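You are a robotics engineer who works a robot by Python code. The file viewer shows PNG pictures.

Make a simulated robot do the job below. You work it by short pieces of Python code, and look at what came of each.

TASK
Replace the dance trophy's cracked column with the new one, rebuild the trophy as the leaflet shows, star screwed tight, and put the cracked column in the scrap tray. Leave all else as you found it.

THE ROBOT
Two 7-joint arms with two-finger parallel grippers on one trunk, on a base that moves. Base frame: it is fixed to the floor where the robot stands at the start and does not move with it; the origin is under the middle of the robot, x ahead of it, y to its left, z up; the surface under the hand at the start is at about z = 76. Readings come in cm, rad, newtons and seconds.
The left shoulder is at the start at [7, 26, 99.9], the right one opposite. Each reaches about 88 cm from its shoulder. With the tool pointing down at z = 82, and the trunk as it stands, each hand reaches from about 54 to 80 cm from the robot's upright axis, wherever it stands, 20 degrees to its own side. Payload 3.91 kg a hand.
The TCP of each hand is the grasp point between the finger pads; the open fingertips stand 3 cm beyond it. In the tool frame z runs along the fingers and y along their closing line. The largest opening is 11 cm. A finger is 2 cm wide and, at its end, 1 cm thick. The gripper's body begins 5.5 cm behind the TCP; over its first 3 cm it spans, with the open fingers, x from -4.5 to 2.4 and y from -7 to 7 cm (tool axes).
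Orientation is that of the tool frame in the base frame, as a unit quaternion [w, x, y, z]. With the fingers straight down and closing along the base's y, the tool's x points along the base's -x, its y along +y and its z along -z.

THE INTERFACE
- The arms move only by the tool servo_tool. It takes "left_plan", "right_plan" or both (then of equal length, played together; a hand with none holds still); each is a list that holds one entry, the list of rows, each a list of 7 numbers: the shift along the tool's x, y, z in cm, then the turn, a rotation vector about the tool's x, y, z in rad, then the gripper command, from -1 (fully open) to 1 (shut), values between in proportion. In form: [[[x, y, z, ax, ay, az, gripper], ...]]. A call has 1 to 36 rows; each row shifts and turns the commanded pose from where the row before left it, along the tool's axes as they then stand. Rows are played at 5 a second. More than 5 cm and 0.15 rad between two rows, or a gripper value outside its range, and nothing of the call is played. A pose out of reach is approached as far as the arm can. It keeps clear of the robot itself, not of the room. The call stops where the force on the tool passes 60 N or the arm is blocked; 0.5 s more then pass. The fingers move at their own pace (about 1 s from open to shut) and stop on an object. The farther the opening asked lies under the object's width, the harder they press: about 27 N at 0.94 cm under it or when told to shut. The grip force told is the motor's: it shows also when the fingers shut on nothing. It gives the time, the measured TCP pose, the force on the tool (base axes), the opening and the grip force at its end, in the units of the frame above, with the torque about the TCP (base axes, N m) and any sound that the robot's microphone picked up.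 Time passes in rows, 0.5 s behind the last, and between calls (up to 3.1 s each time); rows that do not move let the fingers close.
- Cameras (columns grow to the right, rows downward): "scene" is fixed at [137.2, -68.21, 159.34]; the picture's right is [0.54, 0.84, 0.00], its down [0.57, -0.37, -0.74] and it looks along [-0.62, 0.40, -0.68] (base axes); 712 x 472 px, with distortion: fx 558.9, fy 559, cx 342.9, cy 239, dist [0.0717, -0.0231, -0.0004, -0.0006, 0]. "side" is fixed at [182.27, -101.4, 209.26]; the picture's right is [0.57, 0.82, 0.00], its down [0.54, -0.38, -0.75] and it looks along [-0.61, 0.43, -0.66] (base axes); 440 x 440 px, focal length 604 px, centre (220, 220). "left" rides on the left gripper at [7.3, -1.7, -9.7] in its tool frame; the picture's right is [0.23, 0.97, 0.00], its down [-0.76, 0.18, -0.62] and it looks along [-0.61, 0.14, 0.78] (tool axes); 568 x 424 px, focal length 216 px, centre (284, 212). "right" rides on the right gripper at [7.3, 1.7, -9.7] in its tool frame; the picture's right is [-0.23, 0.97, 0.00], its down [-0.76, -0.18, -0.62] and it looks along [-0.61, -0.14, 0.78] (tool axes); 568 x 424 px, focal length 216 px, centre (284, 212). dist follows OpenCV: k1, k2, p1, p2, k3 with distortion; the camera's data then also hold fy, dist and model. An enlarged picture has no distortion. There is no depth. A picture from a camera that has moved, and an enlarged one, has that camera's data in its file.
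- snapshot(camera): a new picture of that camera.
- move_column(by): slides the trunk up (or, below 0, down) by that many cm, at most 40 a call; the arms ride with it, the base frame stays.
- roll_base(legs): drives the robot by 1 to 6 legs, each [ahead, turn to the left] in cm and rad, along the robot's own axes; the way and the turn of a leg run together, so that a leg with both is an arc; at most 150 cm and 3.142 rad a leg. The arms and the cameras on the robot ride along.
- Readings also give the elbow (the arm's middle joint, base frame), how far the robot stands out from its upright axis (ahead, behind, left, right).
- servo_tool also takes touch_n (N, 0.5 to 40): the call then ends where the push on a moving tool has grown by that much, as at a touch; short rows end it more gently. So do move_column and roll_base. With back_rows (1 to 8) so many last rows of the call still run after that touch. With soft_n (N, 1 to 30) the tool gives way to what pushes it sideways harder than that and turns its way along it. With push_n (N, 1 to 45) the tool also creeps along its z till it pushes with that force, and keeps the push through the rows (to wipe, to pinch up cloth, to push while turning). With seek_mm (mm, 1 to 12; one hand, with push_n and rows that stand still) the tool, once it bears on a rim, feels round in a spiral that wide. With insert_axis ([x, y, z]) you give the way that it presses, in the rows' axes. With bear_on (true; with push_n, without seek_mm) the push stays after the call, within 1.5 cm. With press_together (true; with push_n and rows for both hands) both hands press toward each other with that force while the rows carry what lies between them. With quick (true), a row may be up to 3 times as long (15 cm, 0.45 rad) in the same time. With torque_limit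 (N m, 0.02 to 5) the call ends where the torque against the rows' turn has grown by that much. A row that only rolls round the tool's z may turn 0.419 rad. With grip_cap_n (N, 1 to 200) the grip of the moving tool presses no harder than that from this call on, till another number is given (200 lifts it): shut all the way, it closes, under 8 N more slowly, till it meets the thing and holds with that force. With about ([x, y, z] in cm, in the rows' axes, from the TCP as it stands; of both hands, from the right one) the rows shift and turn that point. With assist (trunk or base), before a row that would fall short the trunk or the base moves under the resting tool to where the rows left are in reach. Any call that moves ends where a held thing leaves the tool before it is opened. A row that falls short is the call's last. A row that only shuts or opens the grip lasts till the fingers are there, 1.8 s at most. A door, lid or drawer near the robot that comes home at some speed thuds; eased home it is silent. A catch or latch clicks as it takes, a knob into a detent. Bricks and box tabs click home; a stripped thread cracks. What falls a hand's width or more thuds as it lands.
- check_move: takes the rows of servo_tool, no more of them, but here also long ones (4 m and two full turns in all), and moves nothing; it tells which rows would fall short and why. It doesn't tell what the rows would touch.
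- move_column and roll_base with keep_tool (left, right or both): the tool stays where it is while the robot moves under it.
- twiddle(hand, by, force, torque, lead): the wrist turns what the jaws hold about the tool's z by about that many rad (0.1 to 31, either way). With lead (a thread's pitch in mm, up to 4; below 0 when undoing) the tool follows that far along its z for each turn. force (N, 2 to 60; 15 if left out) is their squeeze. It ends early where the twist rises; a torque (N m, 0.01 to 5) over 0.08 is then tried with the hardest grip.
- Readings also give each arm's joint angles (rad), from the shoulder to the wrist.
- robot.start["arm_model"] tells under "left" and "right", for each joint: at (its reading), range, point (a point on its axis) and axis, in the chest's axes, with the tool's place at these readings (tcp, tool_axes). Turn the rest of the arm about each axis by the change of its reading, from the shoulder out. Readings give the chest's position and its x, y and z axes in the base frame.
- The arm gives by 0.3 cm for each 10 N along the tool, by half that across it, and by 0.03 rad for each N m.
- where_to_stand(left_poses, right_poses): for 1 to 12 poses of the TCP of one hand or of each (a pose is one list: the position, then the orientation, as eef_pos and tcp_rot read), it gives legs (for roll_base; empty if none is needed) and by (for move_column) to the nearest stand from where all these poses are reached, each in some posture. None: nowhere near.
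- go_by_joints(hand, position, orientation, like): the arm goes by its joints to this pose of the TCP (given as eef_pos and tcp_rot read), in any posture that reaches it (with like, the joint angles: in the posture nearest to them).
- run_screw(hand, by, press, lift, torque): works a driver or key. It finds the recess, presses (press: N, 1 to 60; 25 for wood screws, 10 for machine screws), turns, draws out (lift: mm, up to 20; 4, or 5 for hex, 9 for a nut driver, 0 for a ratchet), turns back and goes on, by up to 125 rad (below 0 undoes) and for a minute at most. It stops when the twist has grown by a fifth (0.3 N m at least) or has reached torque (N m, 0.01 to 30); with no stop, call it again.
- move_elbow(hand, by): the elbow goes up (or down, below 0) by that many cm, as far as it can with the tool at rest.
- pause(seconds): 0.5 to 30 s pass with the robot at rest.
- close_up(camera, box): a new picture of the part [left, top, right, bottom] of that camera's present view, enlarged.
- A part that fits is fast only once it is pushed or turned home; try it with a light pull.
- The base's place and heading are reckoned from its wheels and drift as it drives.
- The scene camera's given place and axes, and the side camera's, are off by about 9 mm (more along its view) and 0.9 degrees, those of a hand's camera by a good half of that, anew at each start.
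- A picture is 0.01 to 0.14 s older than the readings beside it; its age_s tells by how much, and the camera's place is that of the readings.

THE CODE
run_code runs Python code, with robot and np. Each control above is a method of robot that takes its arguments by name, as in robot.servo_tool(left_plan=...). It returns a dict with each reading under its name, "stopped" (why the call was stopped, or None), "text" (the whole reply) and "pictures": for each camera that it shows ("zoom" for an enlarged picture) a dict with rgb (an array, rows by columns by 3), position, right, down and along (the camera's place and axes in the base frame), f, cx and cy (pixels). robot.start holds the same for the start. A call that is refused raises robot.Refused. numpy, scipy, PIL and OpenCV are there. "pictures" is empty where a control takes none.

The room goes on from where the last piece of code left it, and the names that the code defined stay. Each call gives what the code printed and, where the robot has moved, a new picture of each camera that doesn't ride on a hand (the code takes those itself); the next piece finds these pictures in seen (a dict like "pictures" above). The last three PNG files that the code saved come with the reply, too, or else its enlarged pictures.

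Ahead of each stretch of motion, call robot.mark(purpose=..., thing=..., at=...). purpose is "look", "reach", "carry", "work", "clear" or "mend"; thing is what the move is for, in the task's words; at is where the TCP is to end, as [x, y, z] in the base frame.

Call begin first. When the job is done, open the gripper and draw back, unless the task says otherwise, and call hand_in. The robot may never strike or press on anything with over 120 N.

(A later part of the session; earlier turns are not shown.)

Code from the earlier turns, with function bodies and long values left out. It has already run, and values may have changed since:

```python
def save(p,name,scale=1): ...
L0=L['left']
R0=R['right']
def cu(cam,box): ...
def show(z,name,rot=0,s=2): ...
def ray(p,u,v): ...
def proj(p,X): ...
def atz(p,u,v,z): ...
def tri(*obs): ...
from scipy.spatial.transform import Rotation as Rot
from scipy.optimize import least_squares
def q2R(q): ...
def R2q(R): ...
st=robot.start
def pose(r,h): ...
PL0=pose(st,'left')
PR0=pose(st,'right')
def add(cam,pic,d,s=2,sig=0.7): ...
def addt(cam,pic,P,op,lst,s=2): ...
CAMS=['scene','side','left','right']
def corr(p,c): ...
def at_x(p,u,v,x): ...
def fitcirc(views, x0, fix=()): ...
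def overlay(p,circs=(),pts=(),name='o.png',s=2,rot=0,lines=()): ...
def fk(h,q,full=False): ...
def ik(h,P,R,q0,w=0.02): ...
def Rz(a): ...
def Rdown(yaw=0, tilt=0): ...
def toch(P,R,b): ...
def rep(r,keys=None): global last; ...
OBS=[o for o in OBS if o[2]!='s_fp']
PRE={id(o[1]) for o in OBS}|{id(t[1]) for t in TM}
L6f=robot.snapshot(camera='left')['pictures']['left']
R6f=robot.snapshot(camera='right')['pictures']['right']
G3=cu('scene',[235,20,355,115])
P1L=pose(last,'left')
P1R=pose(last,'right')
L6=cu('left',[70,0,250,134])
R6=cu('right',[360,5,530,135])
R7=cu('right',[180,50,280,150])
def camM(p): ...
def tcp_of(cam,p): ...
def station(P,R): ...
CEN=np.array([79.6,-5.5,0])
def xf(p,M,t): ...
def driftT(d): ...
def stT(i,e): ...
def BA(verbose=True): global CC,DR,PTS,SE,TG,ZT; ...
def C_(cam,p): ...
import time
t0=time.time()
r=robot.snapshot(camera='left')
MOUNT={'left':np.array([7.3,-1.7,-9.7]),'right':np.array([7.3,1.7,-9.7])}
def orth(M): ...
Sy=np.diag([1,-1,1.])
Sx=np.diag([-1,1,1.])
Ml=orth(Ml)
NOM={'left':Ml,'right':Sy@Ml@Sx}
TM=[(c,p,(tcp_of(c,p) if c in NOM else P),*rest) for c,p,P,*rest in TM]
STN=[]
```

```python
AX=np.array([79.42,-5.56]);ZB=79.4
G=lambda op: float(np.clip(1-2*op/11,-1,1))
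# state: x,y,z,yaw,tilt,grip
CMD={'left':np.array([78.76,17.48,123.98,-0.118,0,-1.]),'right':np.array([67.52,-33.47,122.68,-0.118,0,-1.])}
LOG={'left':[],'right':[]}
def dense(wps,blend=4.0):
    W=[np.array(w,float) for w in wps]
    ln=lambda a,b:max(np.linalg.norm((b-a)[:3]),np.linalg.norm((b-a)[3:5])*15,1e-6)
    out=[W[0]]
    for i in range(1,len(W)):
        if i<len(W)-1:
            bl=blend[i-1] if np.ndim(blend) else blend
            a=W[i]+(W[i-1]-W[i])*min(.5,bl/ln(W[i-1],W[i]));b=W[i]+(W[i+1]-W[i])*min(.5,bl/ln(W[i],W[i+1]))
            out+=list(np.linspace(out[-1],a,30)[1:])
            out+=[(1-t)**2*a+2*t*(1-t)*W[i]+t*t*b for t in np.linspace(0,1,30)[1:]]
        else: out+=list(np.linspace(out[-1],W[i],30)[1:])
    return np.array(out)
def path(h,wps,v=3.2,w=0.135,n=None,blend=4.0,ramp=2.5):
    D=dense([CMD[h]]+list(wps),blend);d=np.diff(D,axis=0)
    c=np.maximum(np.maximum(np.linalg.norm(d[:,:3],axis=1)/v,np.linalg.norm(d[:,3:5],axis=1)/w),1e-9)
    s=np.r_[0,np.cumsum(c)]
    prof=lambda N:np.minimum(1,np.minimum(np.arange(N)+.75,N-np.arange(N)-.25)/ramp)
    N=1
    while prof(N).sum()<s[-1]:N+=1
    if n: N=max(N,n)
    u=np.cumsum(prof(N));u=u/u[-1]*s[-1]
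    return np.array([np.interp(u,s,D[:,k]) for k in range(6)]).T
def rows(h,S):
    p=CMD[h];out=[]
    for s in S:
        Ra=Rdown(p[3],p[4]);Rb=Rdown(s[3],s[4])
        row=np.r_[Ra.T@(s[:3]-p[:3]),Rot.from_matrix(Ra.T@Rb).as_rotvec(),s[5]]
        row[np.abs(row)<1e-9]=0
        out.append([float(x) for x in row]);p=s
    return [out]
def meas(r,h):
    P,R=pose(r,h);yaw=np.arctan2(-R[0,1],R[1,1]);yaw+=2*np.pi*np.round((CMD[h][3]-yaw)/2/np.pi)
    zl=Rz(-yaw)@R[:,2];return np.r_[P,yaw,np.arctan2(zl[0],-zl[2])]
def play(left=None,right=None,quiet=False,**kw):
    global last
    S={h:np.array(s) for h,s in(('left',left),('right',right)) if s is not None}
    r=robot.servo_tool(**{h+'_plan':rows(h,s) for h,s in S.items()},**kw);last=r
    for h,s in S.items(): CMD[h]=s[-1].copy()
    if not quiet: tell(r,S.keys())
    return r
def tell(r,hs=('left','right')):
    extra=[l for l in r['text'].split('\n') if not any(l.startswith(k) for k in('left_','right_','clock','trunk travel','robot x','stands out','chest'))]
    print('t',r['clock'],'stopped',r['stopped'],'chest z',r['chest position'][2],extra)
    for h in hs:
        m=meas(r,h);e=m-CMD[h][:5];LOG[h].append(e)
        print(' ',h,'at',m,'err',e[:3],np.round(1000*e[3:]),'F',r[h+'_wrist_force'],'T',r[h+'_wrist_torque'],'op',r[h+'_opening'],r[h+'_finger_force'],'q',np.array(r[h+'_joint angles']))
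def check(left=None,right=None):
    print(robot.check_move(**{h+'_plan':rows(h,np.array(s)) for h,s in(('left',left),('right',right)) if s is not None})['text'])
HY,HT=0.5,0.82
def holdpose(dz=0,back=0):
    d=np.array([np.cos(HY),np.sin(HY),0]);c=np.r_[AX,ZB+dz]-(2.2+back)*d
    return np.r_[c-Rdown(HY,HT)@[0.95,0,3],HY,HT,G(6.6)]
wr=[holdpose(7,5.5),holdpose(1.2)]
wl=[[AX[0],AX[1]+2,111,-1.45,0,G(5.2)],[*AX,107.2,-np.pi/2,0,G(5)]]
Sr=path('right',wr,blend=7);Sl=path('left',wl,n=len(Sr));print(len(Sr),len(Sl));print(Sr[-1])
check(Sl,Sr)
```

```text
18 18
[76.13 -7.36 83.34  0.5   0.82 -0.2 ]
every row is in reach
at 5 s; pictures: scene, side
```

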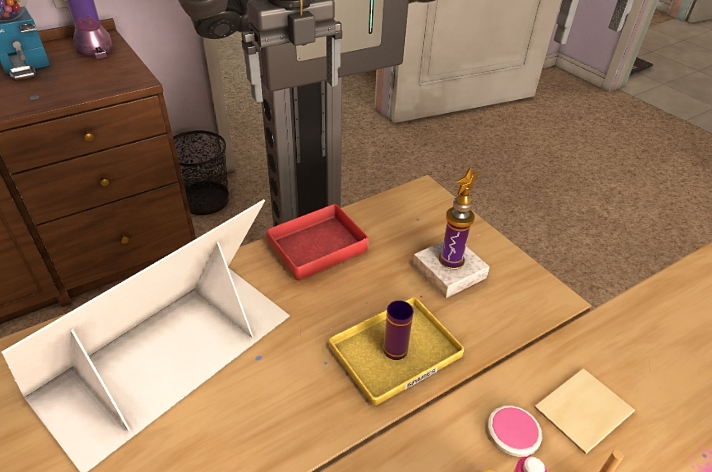

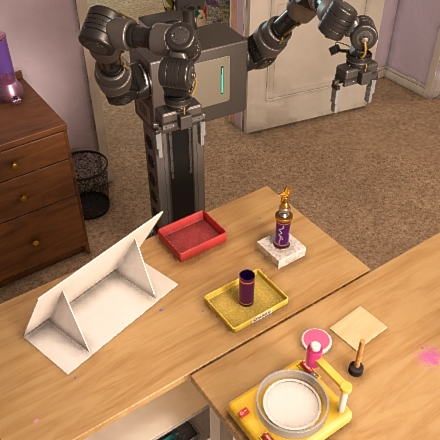

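```python
def box(x0,x1,y0,y1,z0,z1,st=0.7):
    g=[np.linspace(a,b,max(2,int((b-a)/st)+1)) for a,b in((x0,x1),(y0,y1),(z0,z1))]
    return np.stack(np.meshgrid(*g),-1).reshape(-1,3)
def gpts(h,op,fingers=True):
    sy=1 if h=='right' else -1
    B=[box(-2.4,2.4,-5.8,5.8,-12,-5.5),box(-4.5,-2.4,-1.8,1.8,-10.5,-5.5),box(5.5,9.3,sy*1.7-2.2,sy*1.7+2.2,-13,-8.7),box(-4,4,-4,4,-24,-12,1.5)]
    if fingers:
        for s_ in(1,-1):
            a,b=sorted((s_*op/2,s_*(op/2+1.0)));B.append(box(-1,1,a,b,0,3,.5))
            a,b=sorted((s_*op/2,s_*(op/2+1.6)));B.append(box(-1,1,a,b,-5.5,0.5,.5))
    return np.vstack(B)
def dcyl(X,c,r,z0,z1):
    a=np.hypot(X[:,0]-c[0],X[:,1]-c[1])-r;b=np.maximum(z0-X[:,2],X[:,2]-z1)
    return (np.hypot(np.maximum(a,0),np.maximum(b,0))+np.minimum(np.maximum(a,b),0)).min()
def dbox(X,lo,hi): return np.linalg.norm(np.maximum(0,np.maximum(np.array(lo)-X,X-np.array(hi))),axis=1).min()
LF=np.array([np.array([53.7,-44.6,76])+a*np.array([14.1,4.2,26])+b*np.array([10.4,-40.6,0]) for a in np.linspace(0,1,25) for b in np.linspace(0,.5,12)])
from scipy.spatial import cKDTree
LFT=cKDTree(LF)
def clear(h,S,obs):
    res={}
    for i,s in enumerate(S):
        X=s[:3]+gpts(h,(1-s[5])*5.5)@Rdown(s[3],s[4]).T
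        ds={k:(dcyl(X,*o) if len(o)==4 else dbox(X,*o)) for k,o in obs.items()};ds['leaf']=LFT.query(X)[0].min();ds['table']=X[:,2].min()-75.9
        for k,v in ds.items():
            if k not in res or v<res[k][0]: res[k]=(round(float(v),2),i)
    print(h,res);return res
OB=dict(col=(AX,2.3,79,91),cap=(AX,2.7,90.8,91.7),riser=(AX,1.8,91.7,96),star=(AX,2.9,96,102.7),base=([74,-11,76],[84.8,-.1,79.4]),scrap=([51.3,-34.1,76],[65.2,-16.2,79.5]),new=((89.7,-27.2),2.3,76,87.4))
a=clear('right',Sr,OB);b=clear('left',Sl,OB)
if min(v[0] for v in list(a.values())+list(b.values()))>0.8:
    robot.mark(purpose='reach',thing="the trophy's base and star",at=[float(x) for x in Sl[-1][:3]])
    r=play(Sl,Sr)
    L7f=robot.snapshot(camera='left')['pictures']['left'];show(L7f,'a.png')
    R7f=robot.snapshot(camera='right')['pictures']['right'];show(R7f,'b.png')
    S7=cu('scene',[400,110,520,300]);show(S7,'c.png')
```

```text
right {'col': (1.11, 17), 'cap': (2.05, 17), 'riser': (3.19, 17), 'star': (5.18, 15), 'base': (1.16, 17), 'scrap': (3.77, 17), 'new': (16.5, 17), 'leaf': (11.09, 4), 'table': (4.66, 17)}
left {'col': (13.2, 17), 'cap': (12.5, 17), 'riser': (8.23, 17), 'star': (1.5, 17), 'base': (24.8, 17), 'scrap': (28.6, 17), 'new': (25.68, 17), 'leaf': (33.64, 17), 'table': (28.3, 17)}
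t 8.9 stopped None chest z 116.82 ["left joints allow a turn about the tool's z of: [4.712, -1.92]", "right joints allow a turn about the tool's z of: [2.443, -5.411]"]
  left at [ 78.94  -5.53 107.01  -1.57  -0.  ] err [-0.48  0.03 -0.19] [-3. -1.] F [-0.4, 0.3, -0.8] T [-0.01, -0.02, 0.01] op 5.01 0.0 q [ 2.17 -0.19 -2.35  1.07 -1.03  0.93  1.39]
  right at [76.   -7.13 83.35  0.5   0.82] err [-0.13  0.23  0.01] [-1.  3.] F [0.4, 0.7, -0.2] T [0.0, 0.02, -0.01] op 6.63 0.0 q [ 1.56  0.22 -2.13  1.77 -0.38 -0.7   2.21]
at 9 s; pictures: scene, side, a.png, b.png, c.png
```

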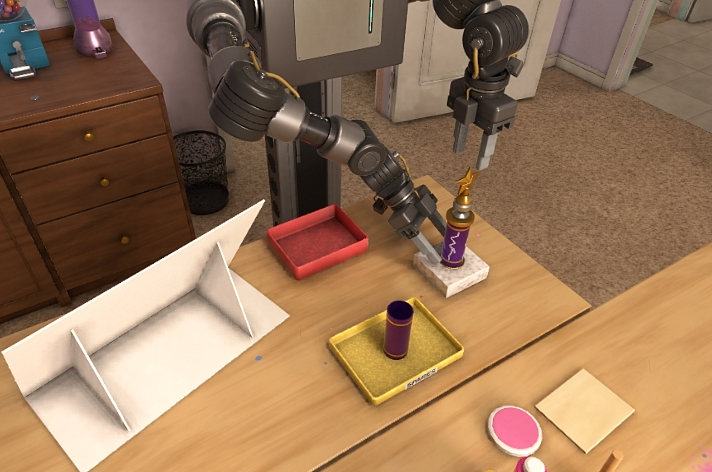

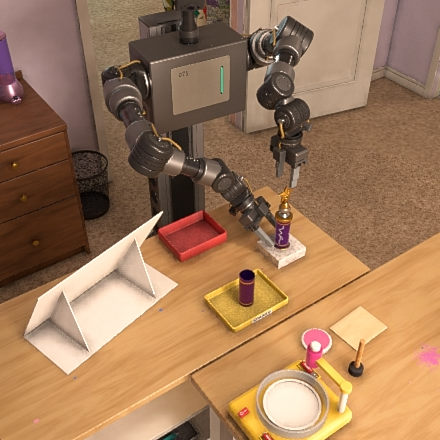

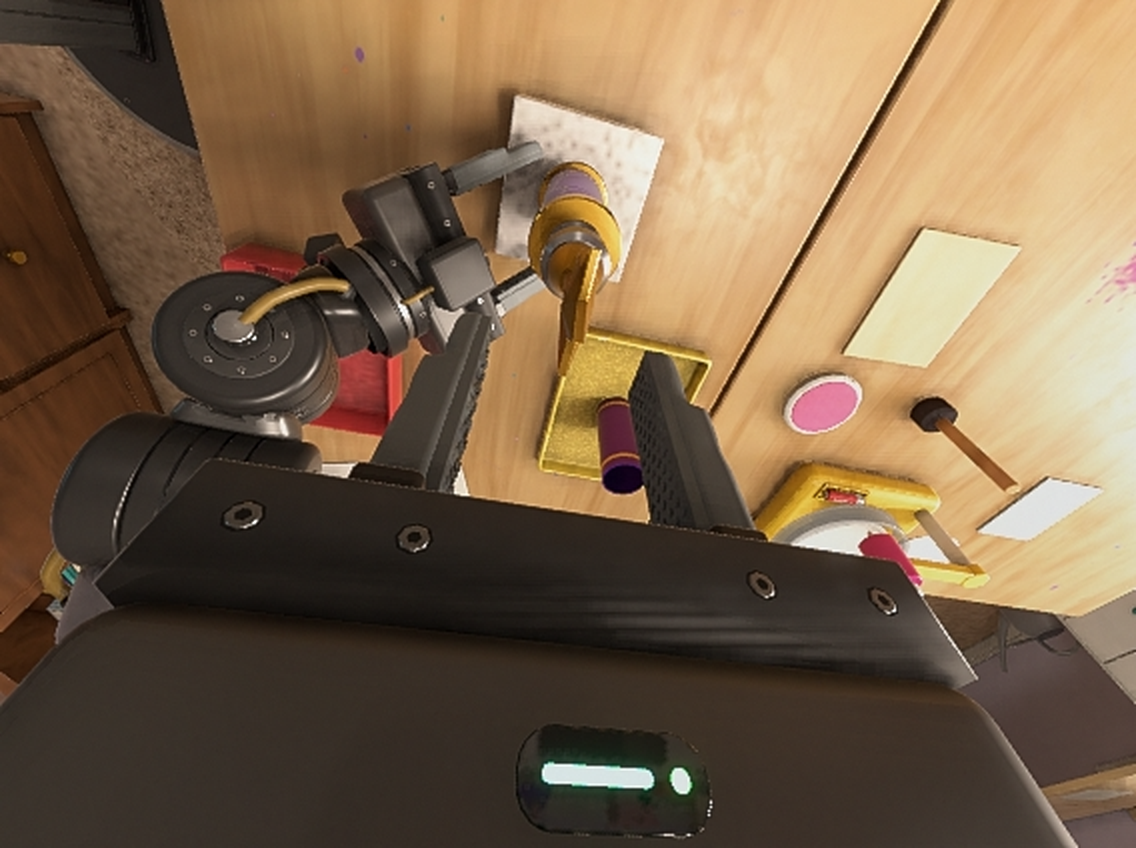

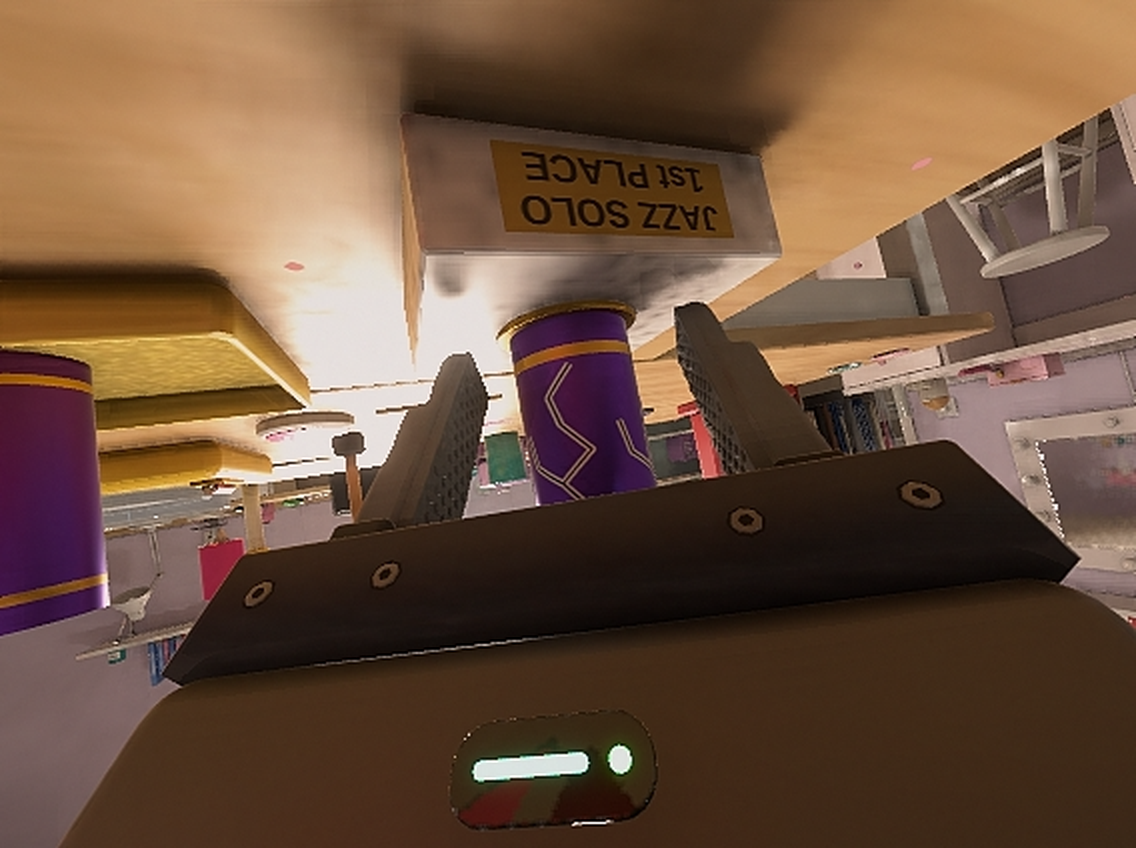

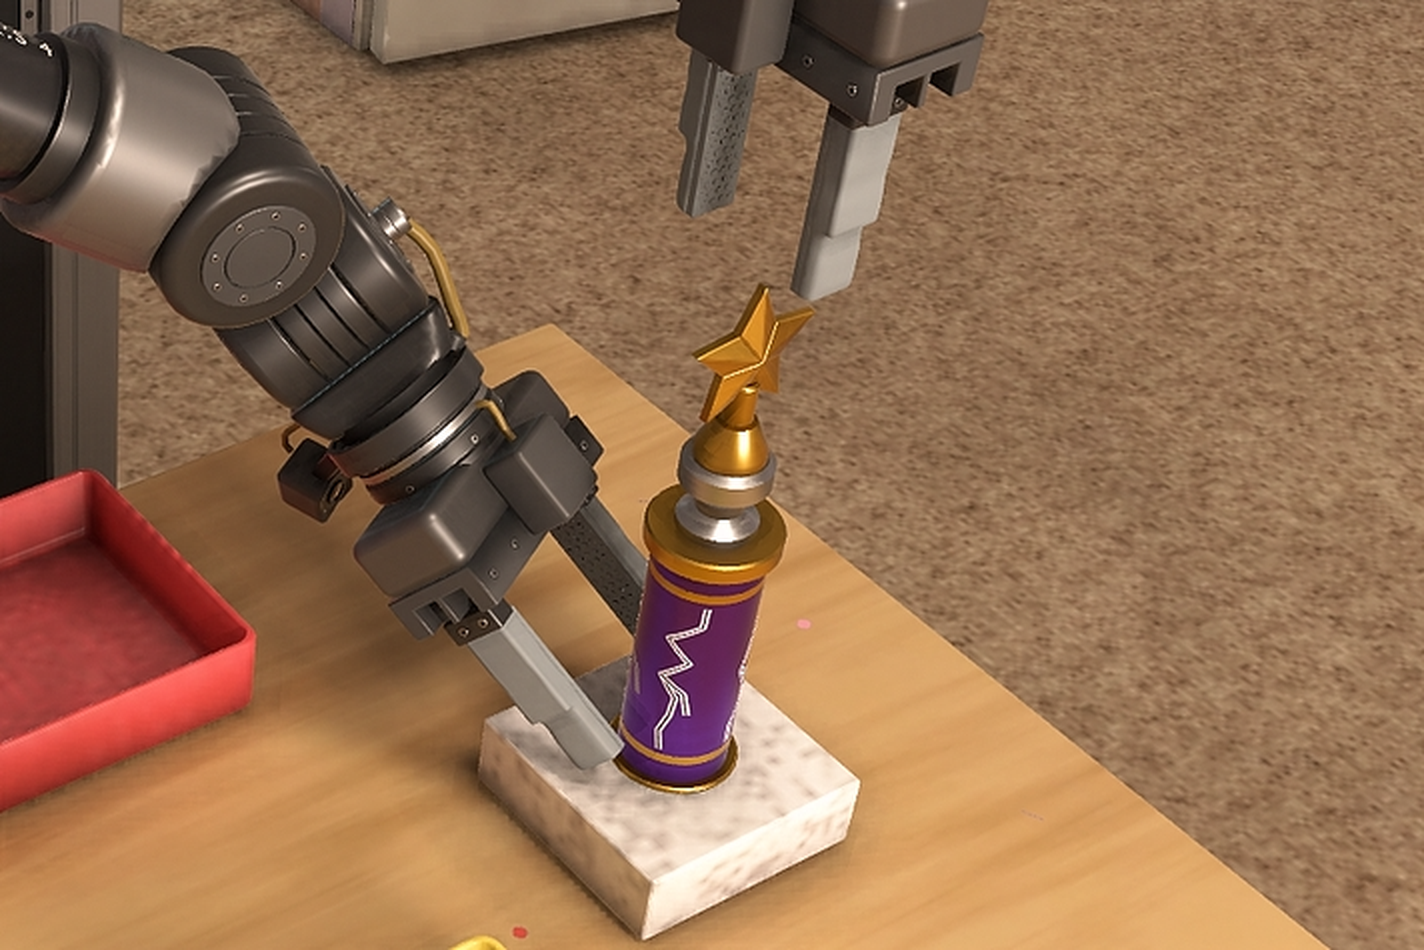

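```python
print(tcp_of('left',L7f)[0],tcp_of('right',R7f)[0])
P2L=pose(last,'left');P2R=pose(last,'right')
L7=cu('left',[220,35,360,205]);show(L7,'a.png')
S8=cu('scene',[445,130,505,215]);show(S8,'b.png')
R8=cu('right',[170,40,410,220]);show(R8,'c.png')
print(tcp_of('left',L7)[0],tcp_of('right',R8)[0])
for h in('left','right'):
    for r_ in (st,last):
        p,R=fk(h,r_[h+'_joint angles']);Mc=np.array(r_['chest axes']).T
        print(h,np.array(r_['chest position'])+Mc@p-r_[h+'_eef_pos'])
```

```text
[ 78.95  -5.35 107.22] [75.96 -7.25 83.28]
[ 78.95  -5.35 107.22] [75.96 -7.25 83.28]
left [-0.04  0.08  0.13]
left [0.24 0.05 0.27]
right [0.05 0.01 0.09]
right [ 0.04 -0.11  0.03]
at 9 s; pictures: a.png, b.png, c.png
```

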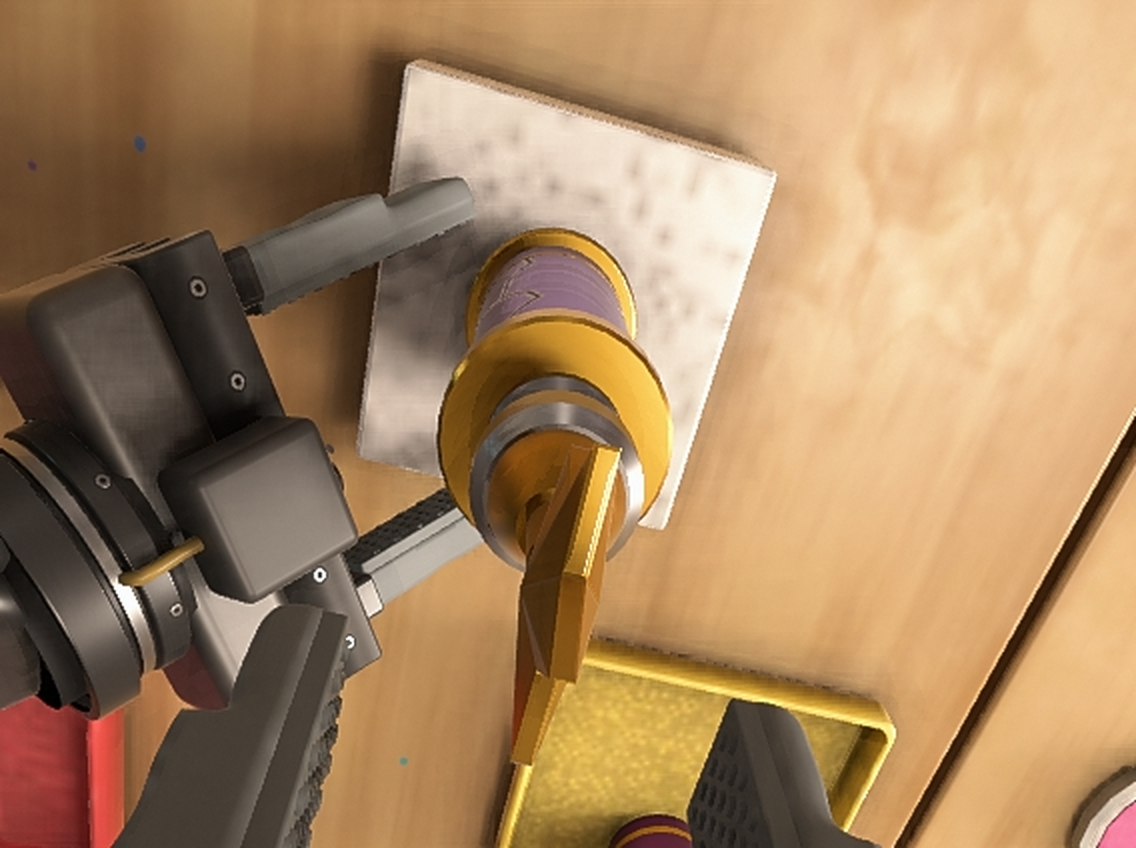

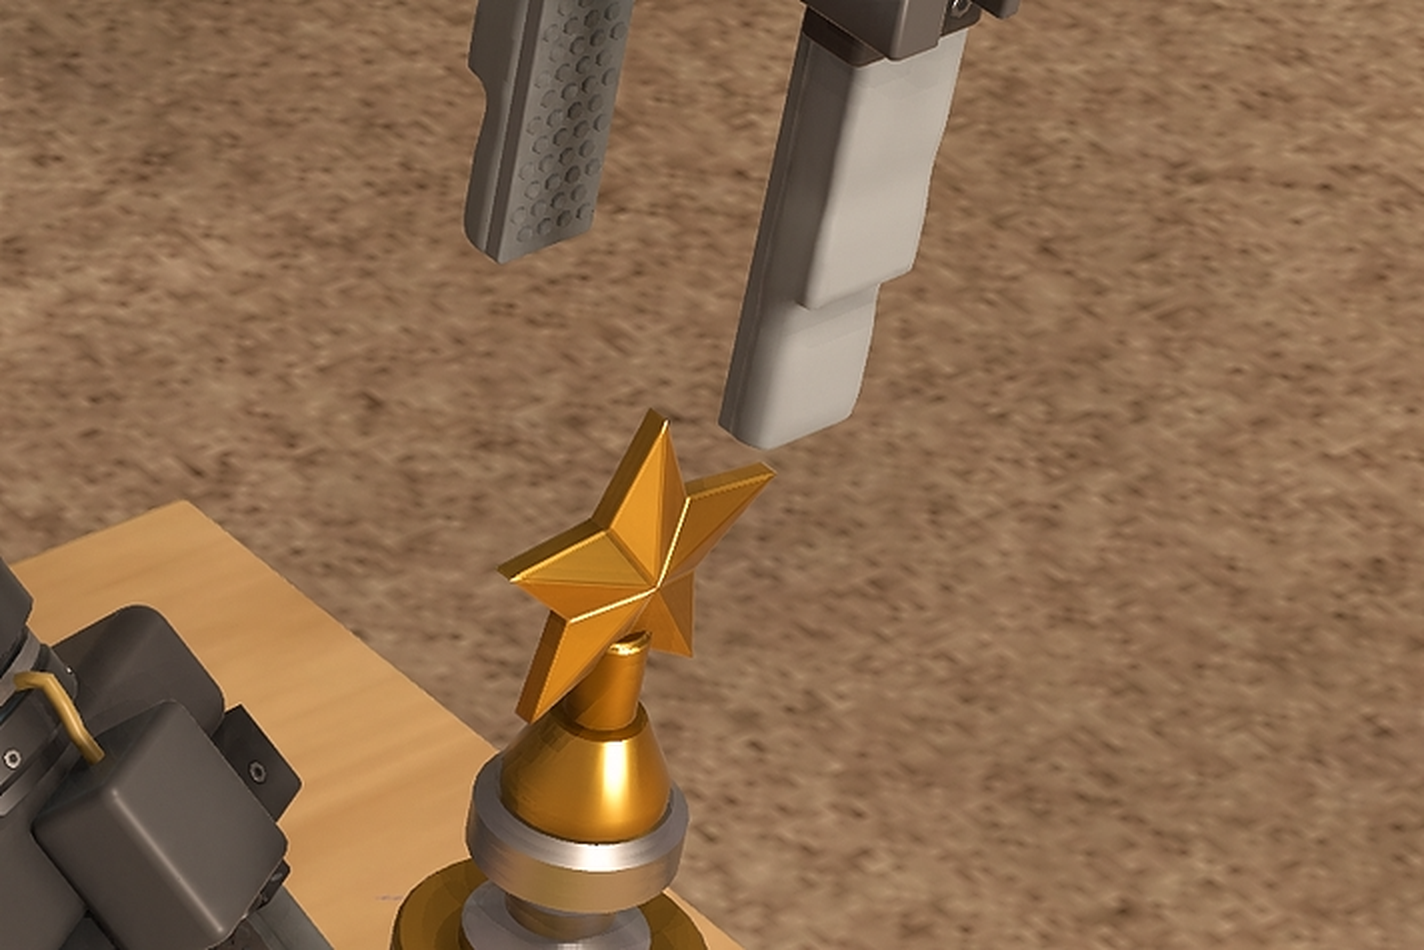

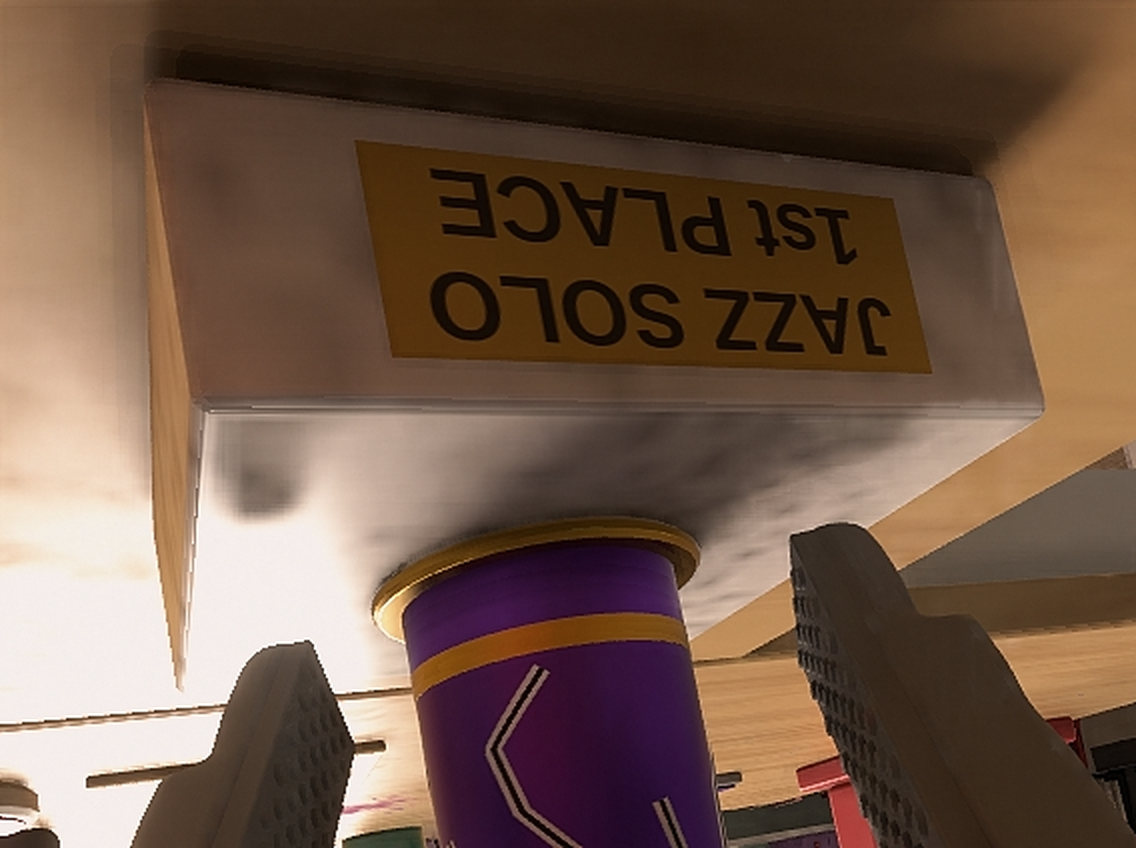

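```python
add('left',L7,dict(s_wp=(607,448),s_top=(562,680),s_wm=(521,763),D=(406,66),C=(776,175),B=(665,529),A=(359,455),t_bl=(140,144),t_ps=(32,165),t_te=(404,761)),sig=1.0)
add('scene',S8,dict(s_top=(659,413),s_wp=(768,467),s_wm=(505,575)),sig=1.2)
add('right',R8,dict(A=(205,408),D=(1043,410),t_A=(148,80),t_D=(988,180)),sig=2.0)
add('right',R7f,dict(t_rd=(294,266),t_pk=(922,163)),sig=0.8)
addt('left',L7,tcp_of('left',L7),5.0,[('tip',1,-1,346,615),('tip',1,1,734,700),('tip',-1,1,689,812)])
addt('scene',S8,tcp_of('left',L7),5.0,[('tip',-1,-1,499,262),('tip',1,-1,590,232),('tip',-1,1,719,424)])
addt('right',R8,tcp_of('right',R8),6.6,[('tip',1,-1,310,641),('tip',-1,-1,355,744),('tip',1,1,790,537)])
s=BA()
for n in ['A','B','C','D','s_top','s_wm','s_wp']: print(n,PTS[n])
print(np.mean([PTS[k] for k in 'ABCD'],0))
def truetcp(h,p):
    P,R=tcp_of(h,p);i=station(P,R);M,t=stT(i,SE[i]);return M@P+t,M@R
print(truetcp('left',L7),truetcp('right',R8)[0])
```

```text
rms 0.57 zt 76.01 g [ 0.95  0.12  2.96  2.33  2.53  4.62 -6.47] drift [-0.19 -0.11] -0.001
scene [ 0.44  0.21 -0.68] [-1.05 -0.32 -1.12]
side [0.96 0.06 0.16] [ 0.04  0.09 -0.63]
left [-0.55  0.15 -0.06] [ 0.09  0.07 -0.26]
right [0.29 0.61 0.29] [-0.43  0.39 -0.14]
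[(('right', 't_A'), -2.3), ('t_A', 2.7)]
A [ 74.06 -10.91  79.59]
B [ 84.82 -11.03  79.62]
C [84.98 -0.17 79.64]
D [74.14 -0.06 79.51]
s_top [ 79.52  -5.52 102.82]
s_wm [ 79.51  -8.37 100.76]
s_wp [ 79.54  -2.71 100.76]
[79.5  -5.54 79.59]
(array([ 79.03,  -5.47, 107.18]), array([[ 0.,  1., -0.],
       [ 1., -0., -0.],
       [-0., -0., -1.]])) [75.88 -7.18 83.24]
at 9 s; pictures: none, as the robot has not moved
```

```python
AX=np.array([79.52,-5.53]);ZB=79.57
CMD['left'][:3]=[79.03,-5.47,107.18];CMD['right'][:3]=[75.9,-7.18,83.27]
robot.mark(purpose='work',thing="the trophy's base (hold it down)",at=[75.9,-7.2,82.3])
c=CMD['right'].copy()
S=[c+[0,0,-0.4,0,0,0],c+[0,0,-0.7,0,0,0]]+[c+[0,0,-0.7,0,0,0]]*6
dn=[float(x) for x in Rdown(HY,HT).T@[0,0,-1]]
r=play(right=S,push_n=20,bear_on=True,insert_axis=dn)
```

```text
t 10.7 stopped None chest z 116.73 ["right joints allow a turn about the tool's z of: [2.618, -5.411]"]
  right at [75.86 -7.06 82.4   0.49  0.84] err [-0.04  0.12 -0.17] [-6. 23.] F [-0.3, -0.9, 19.5] T [-0.01, -0.33, -0.02] op 6.66 0.1 q [ 1.53  0.22 -2.13  1.75 -0.33 -0.72  2.15]
at 11 s; pictures: scene, side
```

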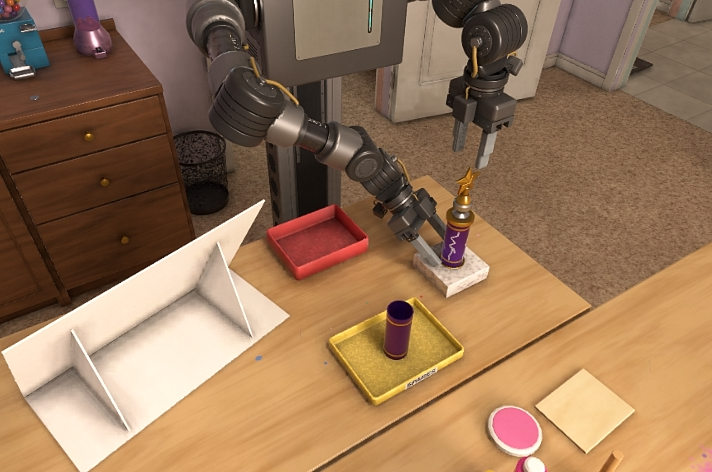

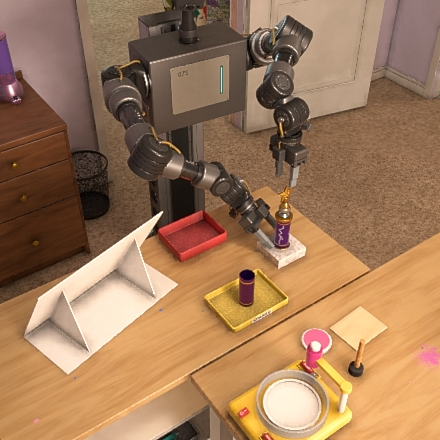

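```python
ZS=100.45
robot.mark(purpose='reach',thing='the star',at=[*map(float,AX),ZS])
S=path('left',[[*AX,104.5,-np.pi/2,0,G(3.8)],[*AX,ZS,-np.pi/2,0,G(3)]],v=1.8,blend=1.5)
r=play(left=S);tell(r,['right'])
L9=cu('left',[220,110,350,280]);show(L9,'a.png')
S9=cu('scene',[445,140,505,225]);show(S9,'b.png')
print(tcp_of('left',L9)[0])
```

```text
t 13.1 stopped None chest z 116.74 ["left joints allow a turn about the tool's z of: [4.538, -1.92]"]
  left at [ 79.75  -5.71 100.79  -1.58  -0.  ] err [ 0.23 -0.18  0.34] [-6. -0.] F [0.4, 0.1, -0.3] T [0.0, 0.02, -0.02] op 3.04 0.1 q [ 2.03 -0.17 -2.29  1.06 -1.05  0.77  1.38]
t 13.1 stopped None chest z 116.74 ["left joints allow a turn about the tool's z of: [4.538, -1.92]"]
  right at [75.87 -7.04 82.41  0.49  0.84] err [-0.03  0.14 -0.16] [-6. 23.] F [0.6, -0.4, 18.8] T [0.01, -0.35, 0.03] op 6.62 0.0 q [ 1.53  0.22 -2.13  1.75 -0.33 -0.72  2.15]
[ 79.77  -5.48 100.8 ]
at 13 s; pictures: scene, side, a.png, b.png
```

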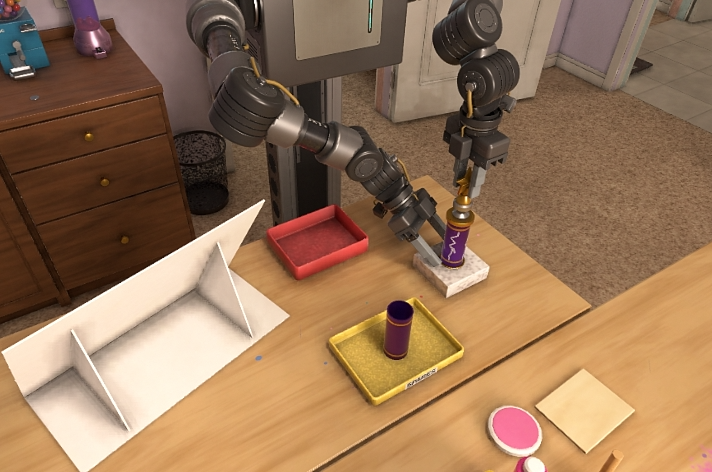

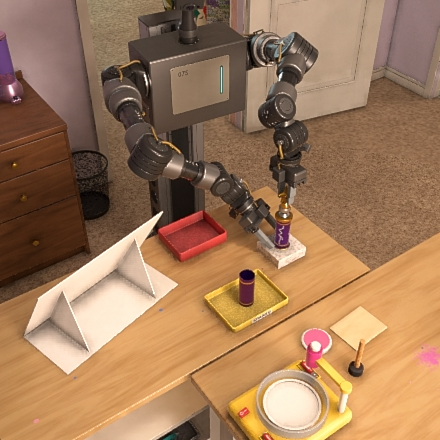

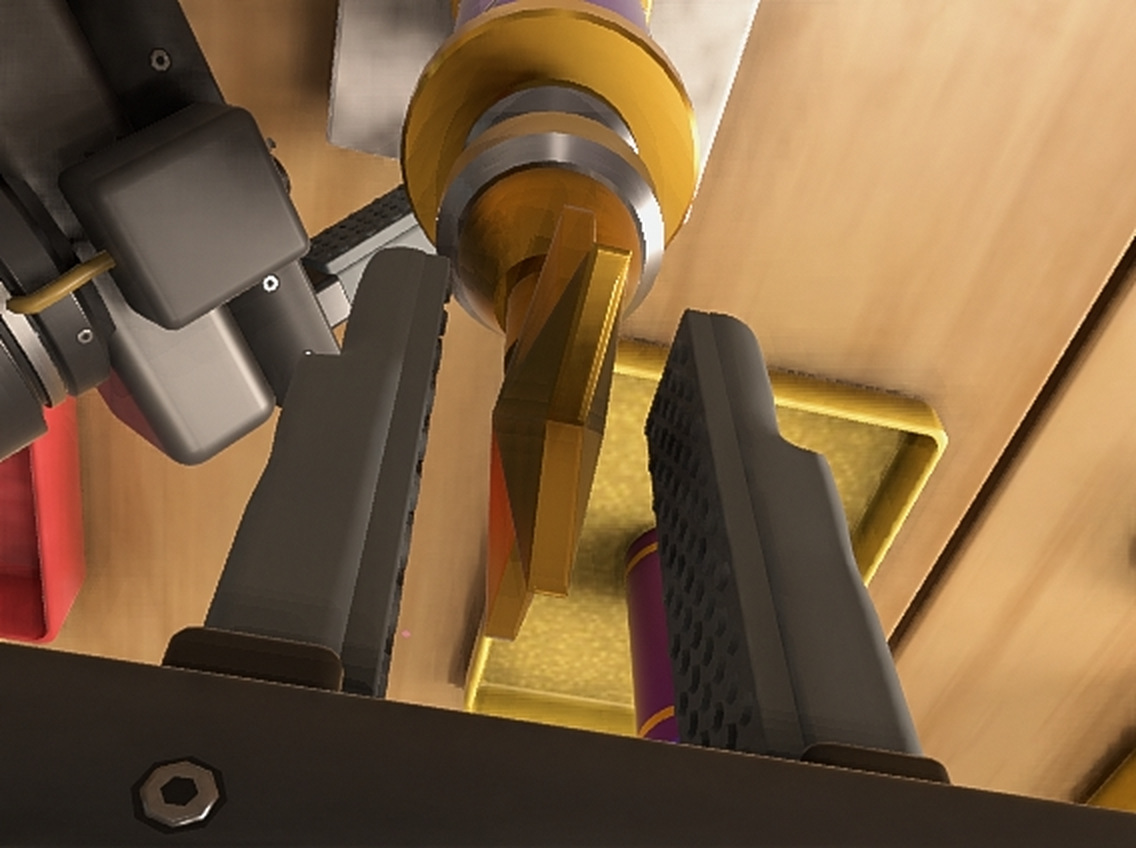

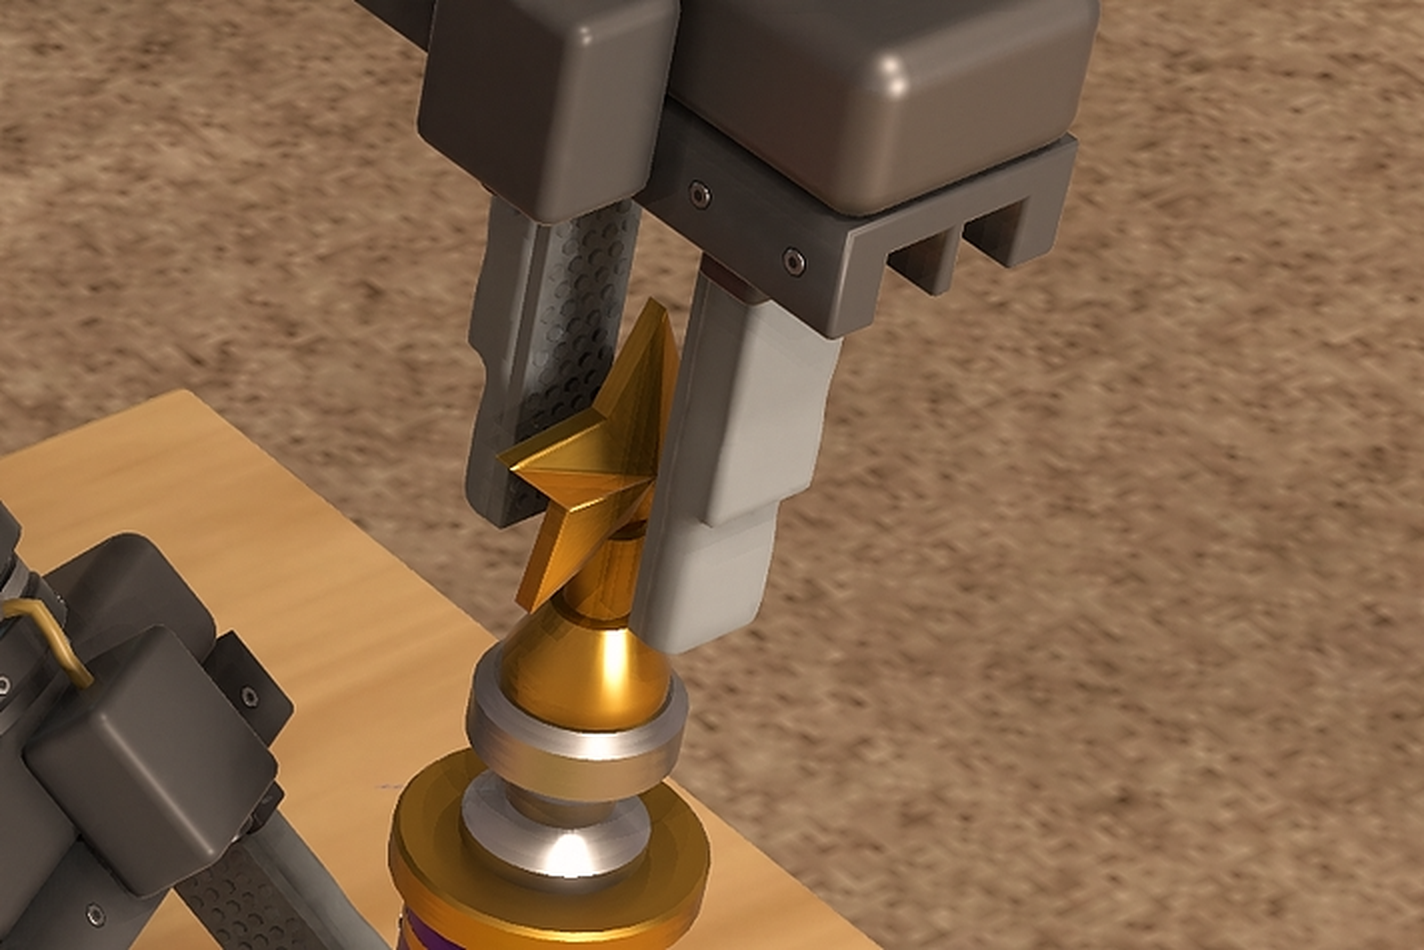

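```python
def shiftpic(p,t):
    q=dict(p);q['position']=np.array(p['position'])+t;return q
def locate(h,pic,wobs,spic=None,tobs=(),s=2):
    # true TCP place from known world points in the hand picture and fingertip corners in the scene picture
    P,R=tcp_of(h,pic);pc=corr(pic,CC[h]);sc=C_('scene',spic) if spic is not None else None
    def f(x):
        M=Rot.from_rotvec(x[3:]).as_matrix();q=xf(pc,M,P-M@P+x[:3]);r=[]
        for X,(u,v) in wobs: r+=list((proj(q,X)-[u/s,v/s])/1.5)
        for X,(u,v) in tobs: r+=list((proj(sc,P+x[:3]+M@R@np.array(X))-[u/s,v/s])/1.5)
        return np.r_[r,x[:3]/0.15,x[3:]/0.002]
    o=least_squares(f,np.zeros(6));print('res',o.fun.round(1));return P+o.x[:3]
tip=lambda sx,sy,op:[sx*TG[0],sy*(op/2+TG[1]),TG[2]]
Pt=locate('left',L9,[(PTS['s_wp'],(613,250)),(PTS['s_top'],(549,595)),(PTS['s_wm'],(500,638))],S9,[(tip(-1,-1,3.02),(501,528)),(tip(-1,1,3.02),(630,628))]);print(Pt)
print(locate('left',L9,[(PTS['s_wp'],(613,250)),(PTS['s_top'],(549,595)),(PTS['s_wm'],(500,638))]))
pc=corr(L9,CC['left']);P,R=tcp_of('left',L9)
print([proj(pc,P+R@tip(a,b,3.02))*2 for a,b in((1,-1),(1,1),(-1,1))],'seen',(449,259),(688,309),(645,428))
print([proj(C_('scene',S9),PTS[k])*2 for k in('s_top','s_wm')],'seen',(659,302),(504,463))
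```

```text
res [-0.1  0.3 -0.6 -0.3  0.3  0.2 -0.6 -0.5  0.4  0.3 -1.2 -0.8 -0.3  0.  -0.1  0. ]
[ 79.59  -5.61 100.75]
res [-0.   0.3 -0.5 -0.3  0.3  0.1 -1.2 -0.8 -0.3 -0.  -0.1  0. ]
[ 79.59  -5.6  100.76]
[array([448.77, 259.03]), array([688.48, 309.92]), array([649.11, 424.2 ])] seen (449, 259) (688, 309) (645, 428)
[array([658.5 , 302.68]), array([503.36, 462.38])] seen (659, 302) (504, 463)
at 13 s; pictures: none, as the robot has not moved
```

```python
CMD['left'][:3]=[79.59,-5.61,100.6]
c=np.array([*AX,100.45,-np.pi/2,0,1.])
a=c.copy();a[5]=G(2.0)
r=play(left=[a,c,c,c]);tell(r,['right'])
L10=cu('left',[220,110,350,280]);show(L10,'a.png')
S10=cu('scene',[445,140,505,225]);show(S10,'b.png')
```

```text
t 14.4 stopped None chest z 116.75 ["left joints allow a turn about the tool's z of: [4.538, -1.92]"]
  left at [ 79.51  -5.57 100.56  -1.57   0.  ] err [-0.01 -0.04  0.11] [3. 0.] F [-1.1, -1.7, 1.5] T [-0.01, 0.04, -0.03] op 1.31 27.4 q [ 2.03 -0.16 -2.29  1.07 -1.06  0.76  1.4 ]
t 14.4 stopped None chest z 116.75 ["left joints allow a turn about the tool's z of: [4.538, -1.92]"]
  right at [75.86 -7.1  82.4   0.5   0.84] err [-0.04  0.08 -0.17] [-3. 24.] F [-0.6, 0.0, 21.6] T [-0.02, -0.35, -0.01] op 6.62 0.1 q [ 1.53  0.22 -2.14  1.75 -0.33 -0.72  2.15]
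at 14 s; pictures: scene, side, a.png, b.png
```

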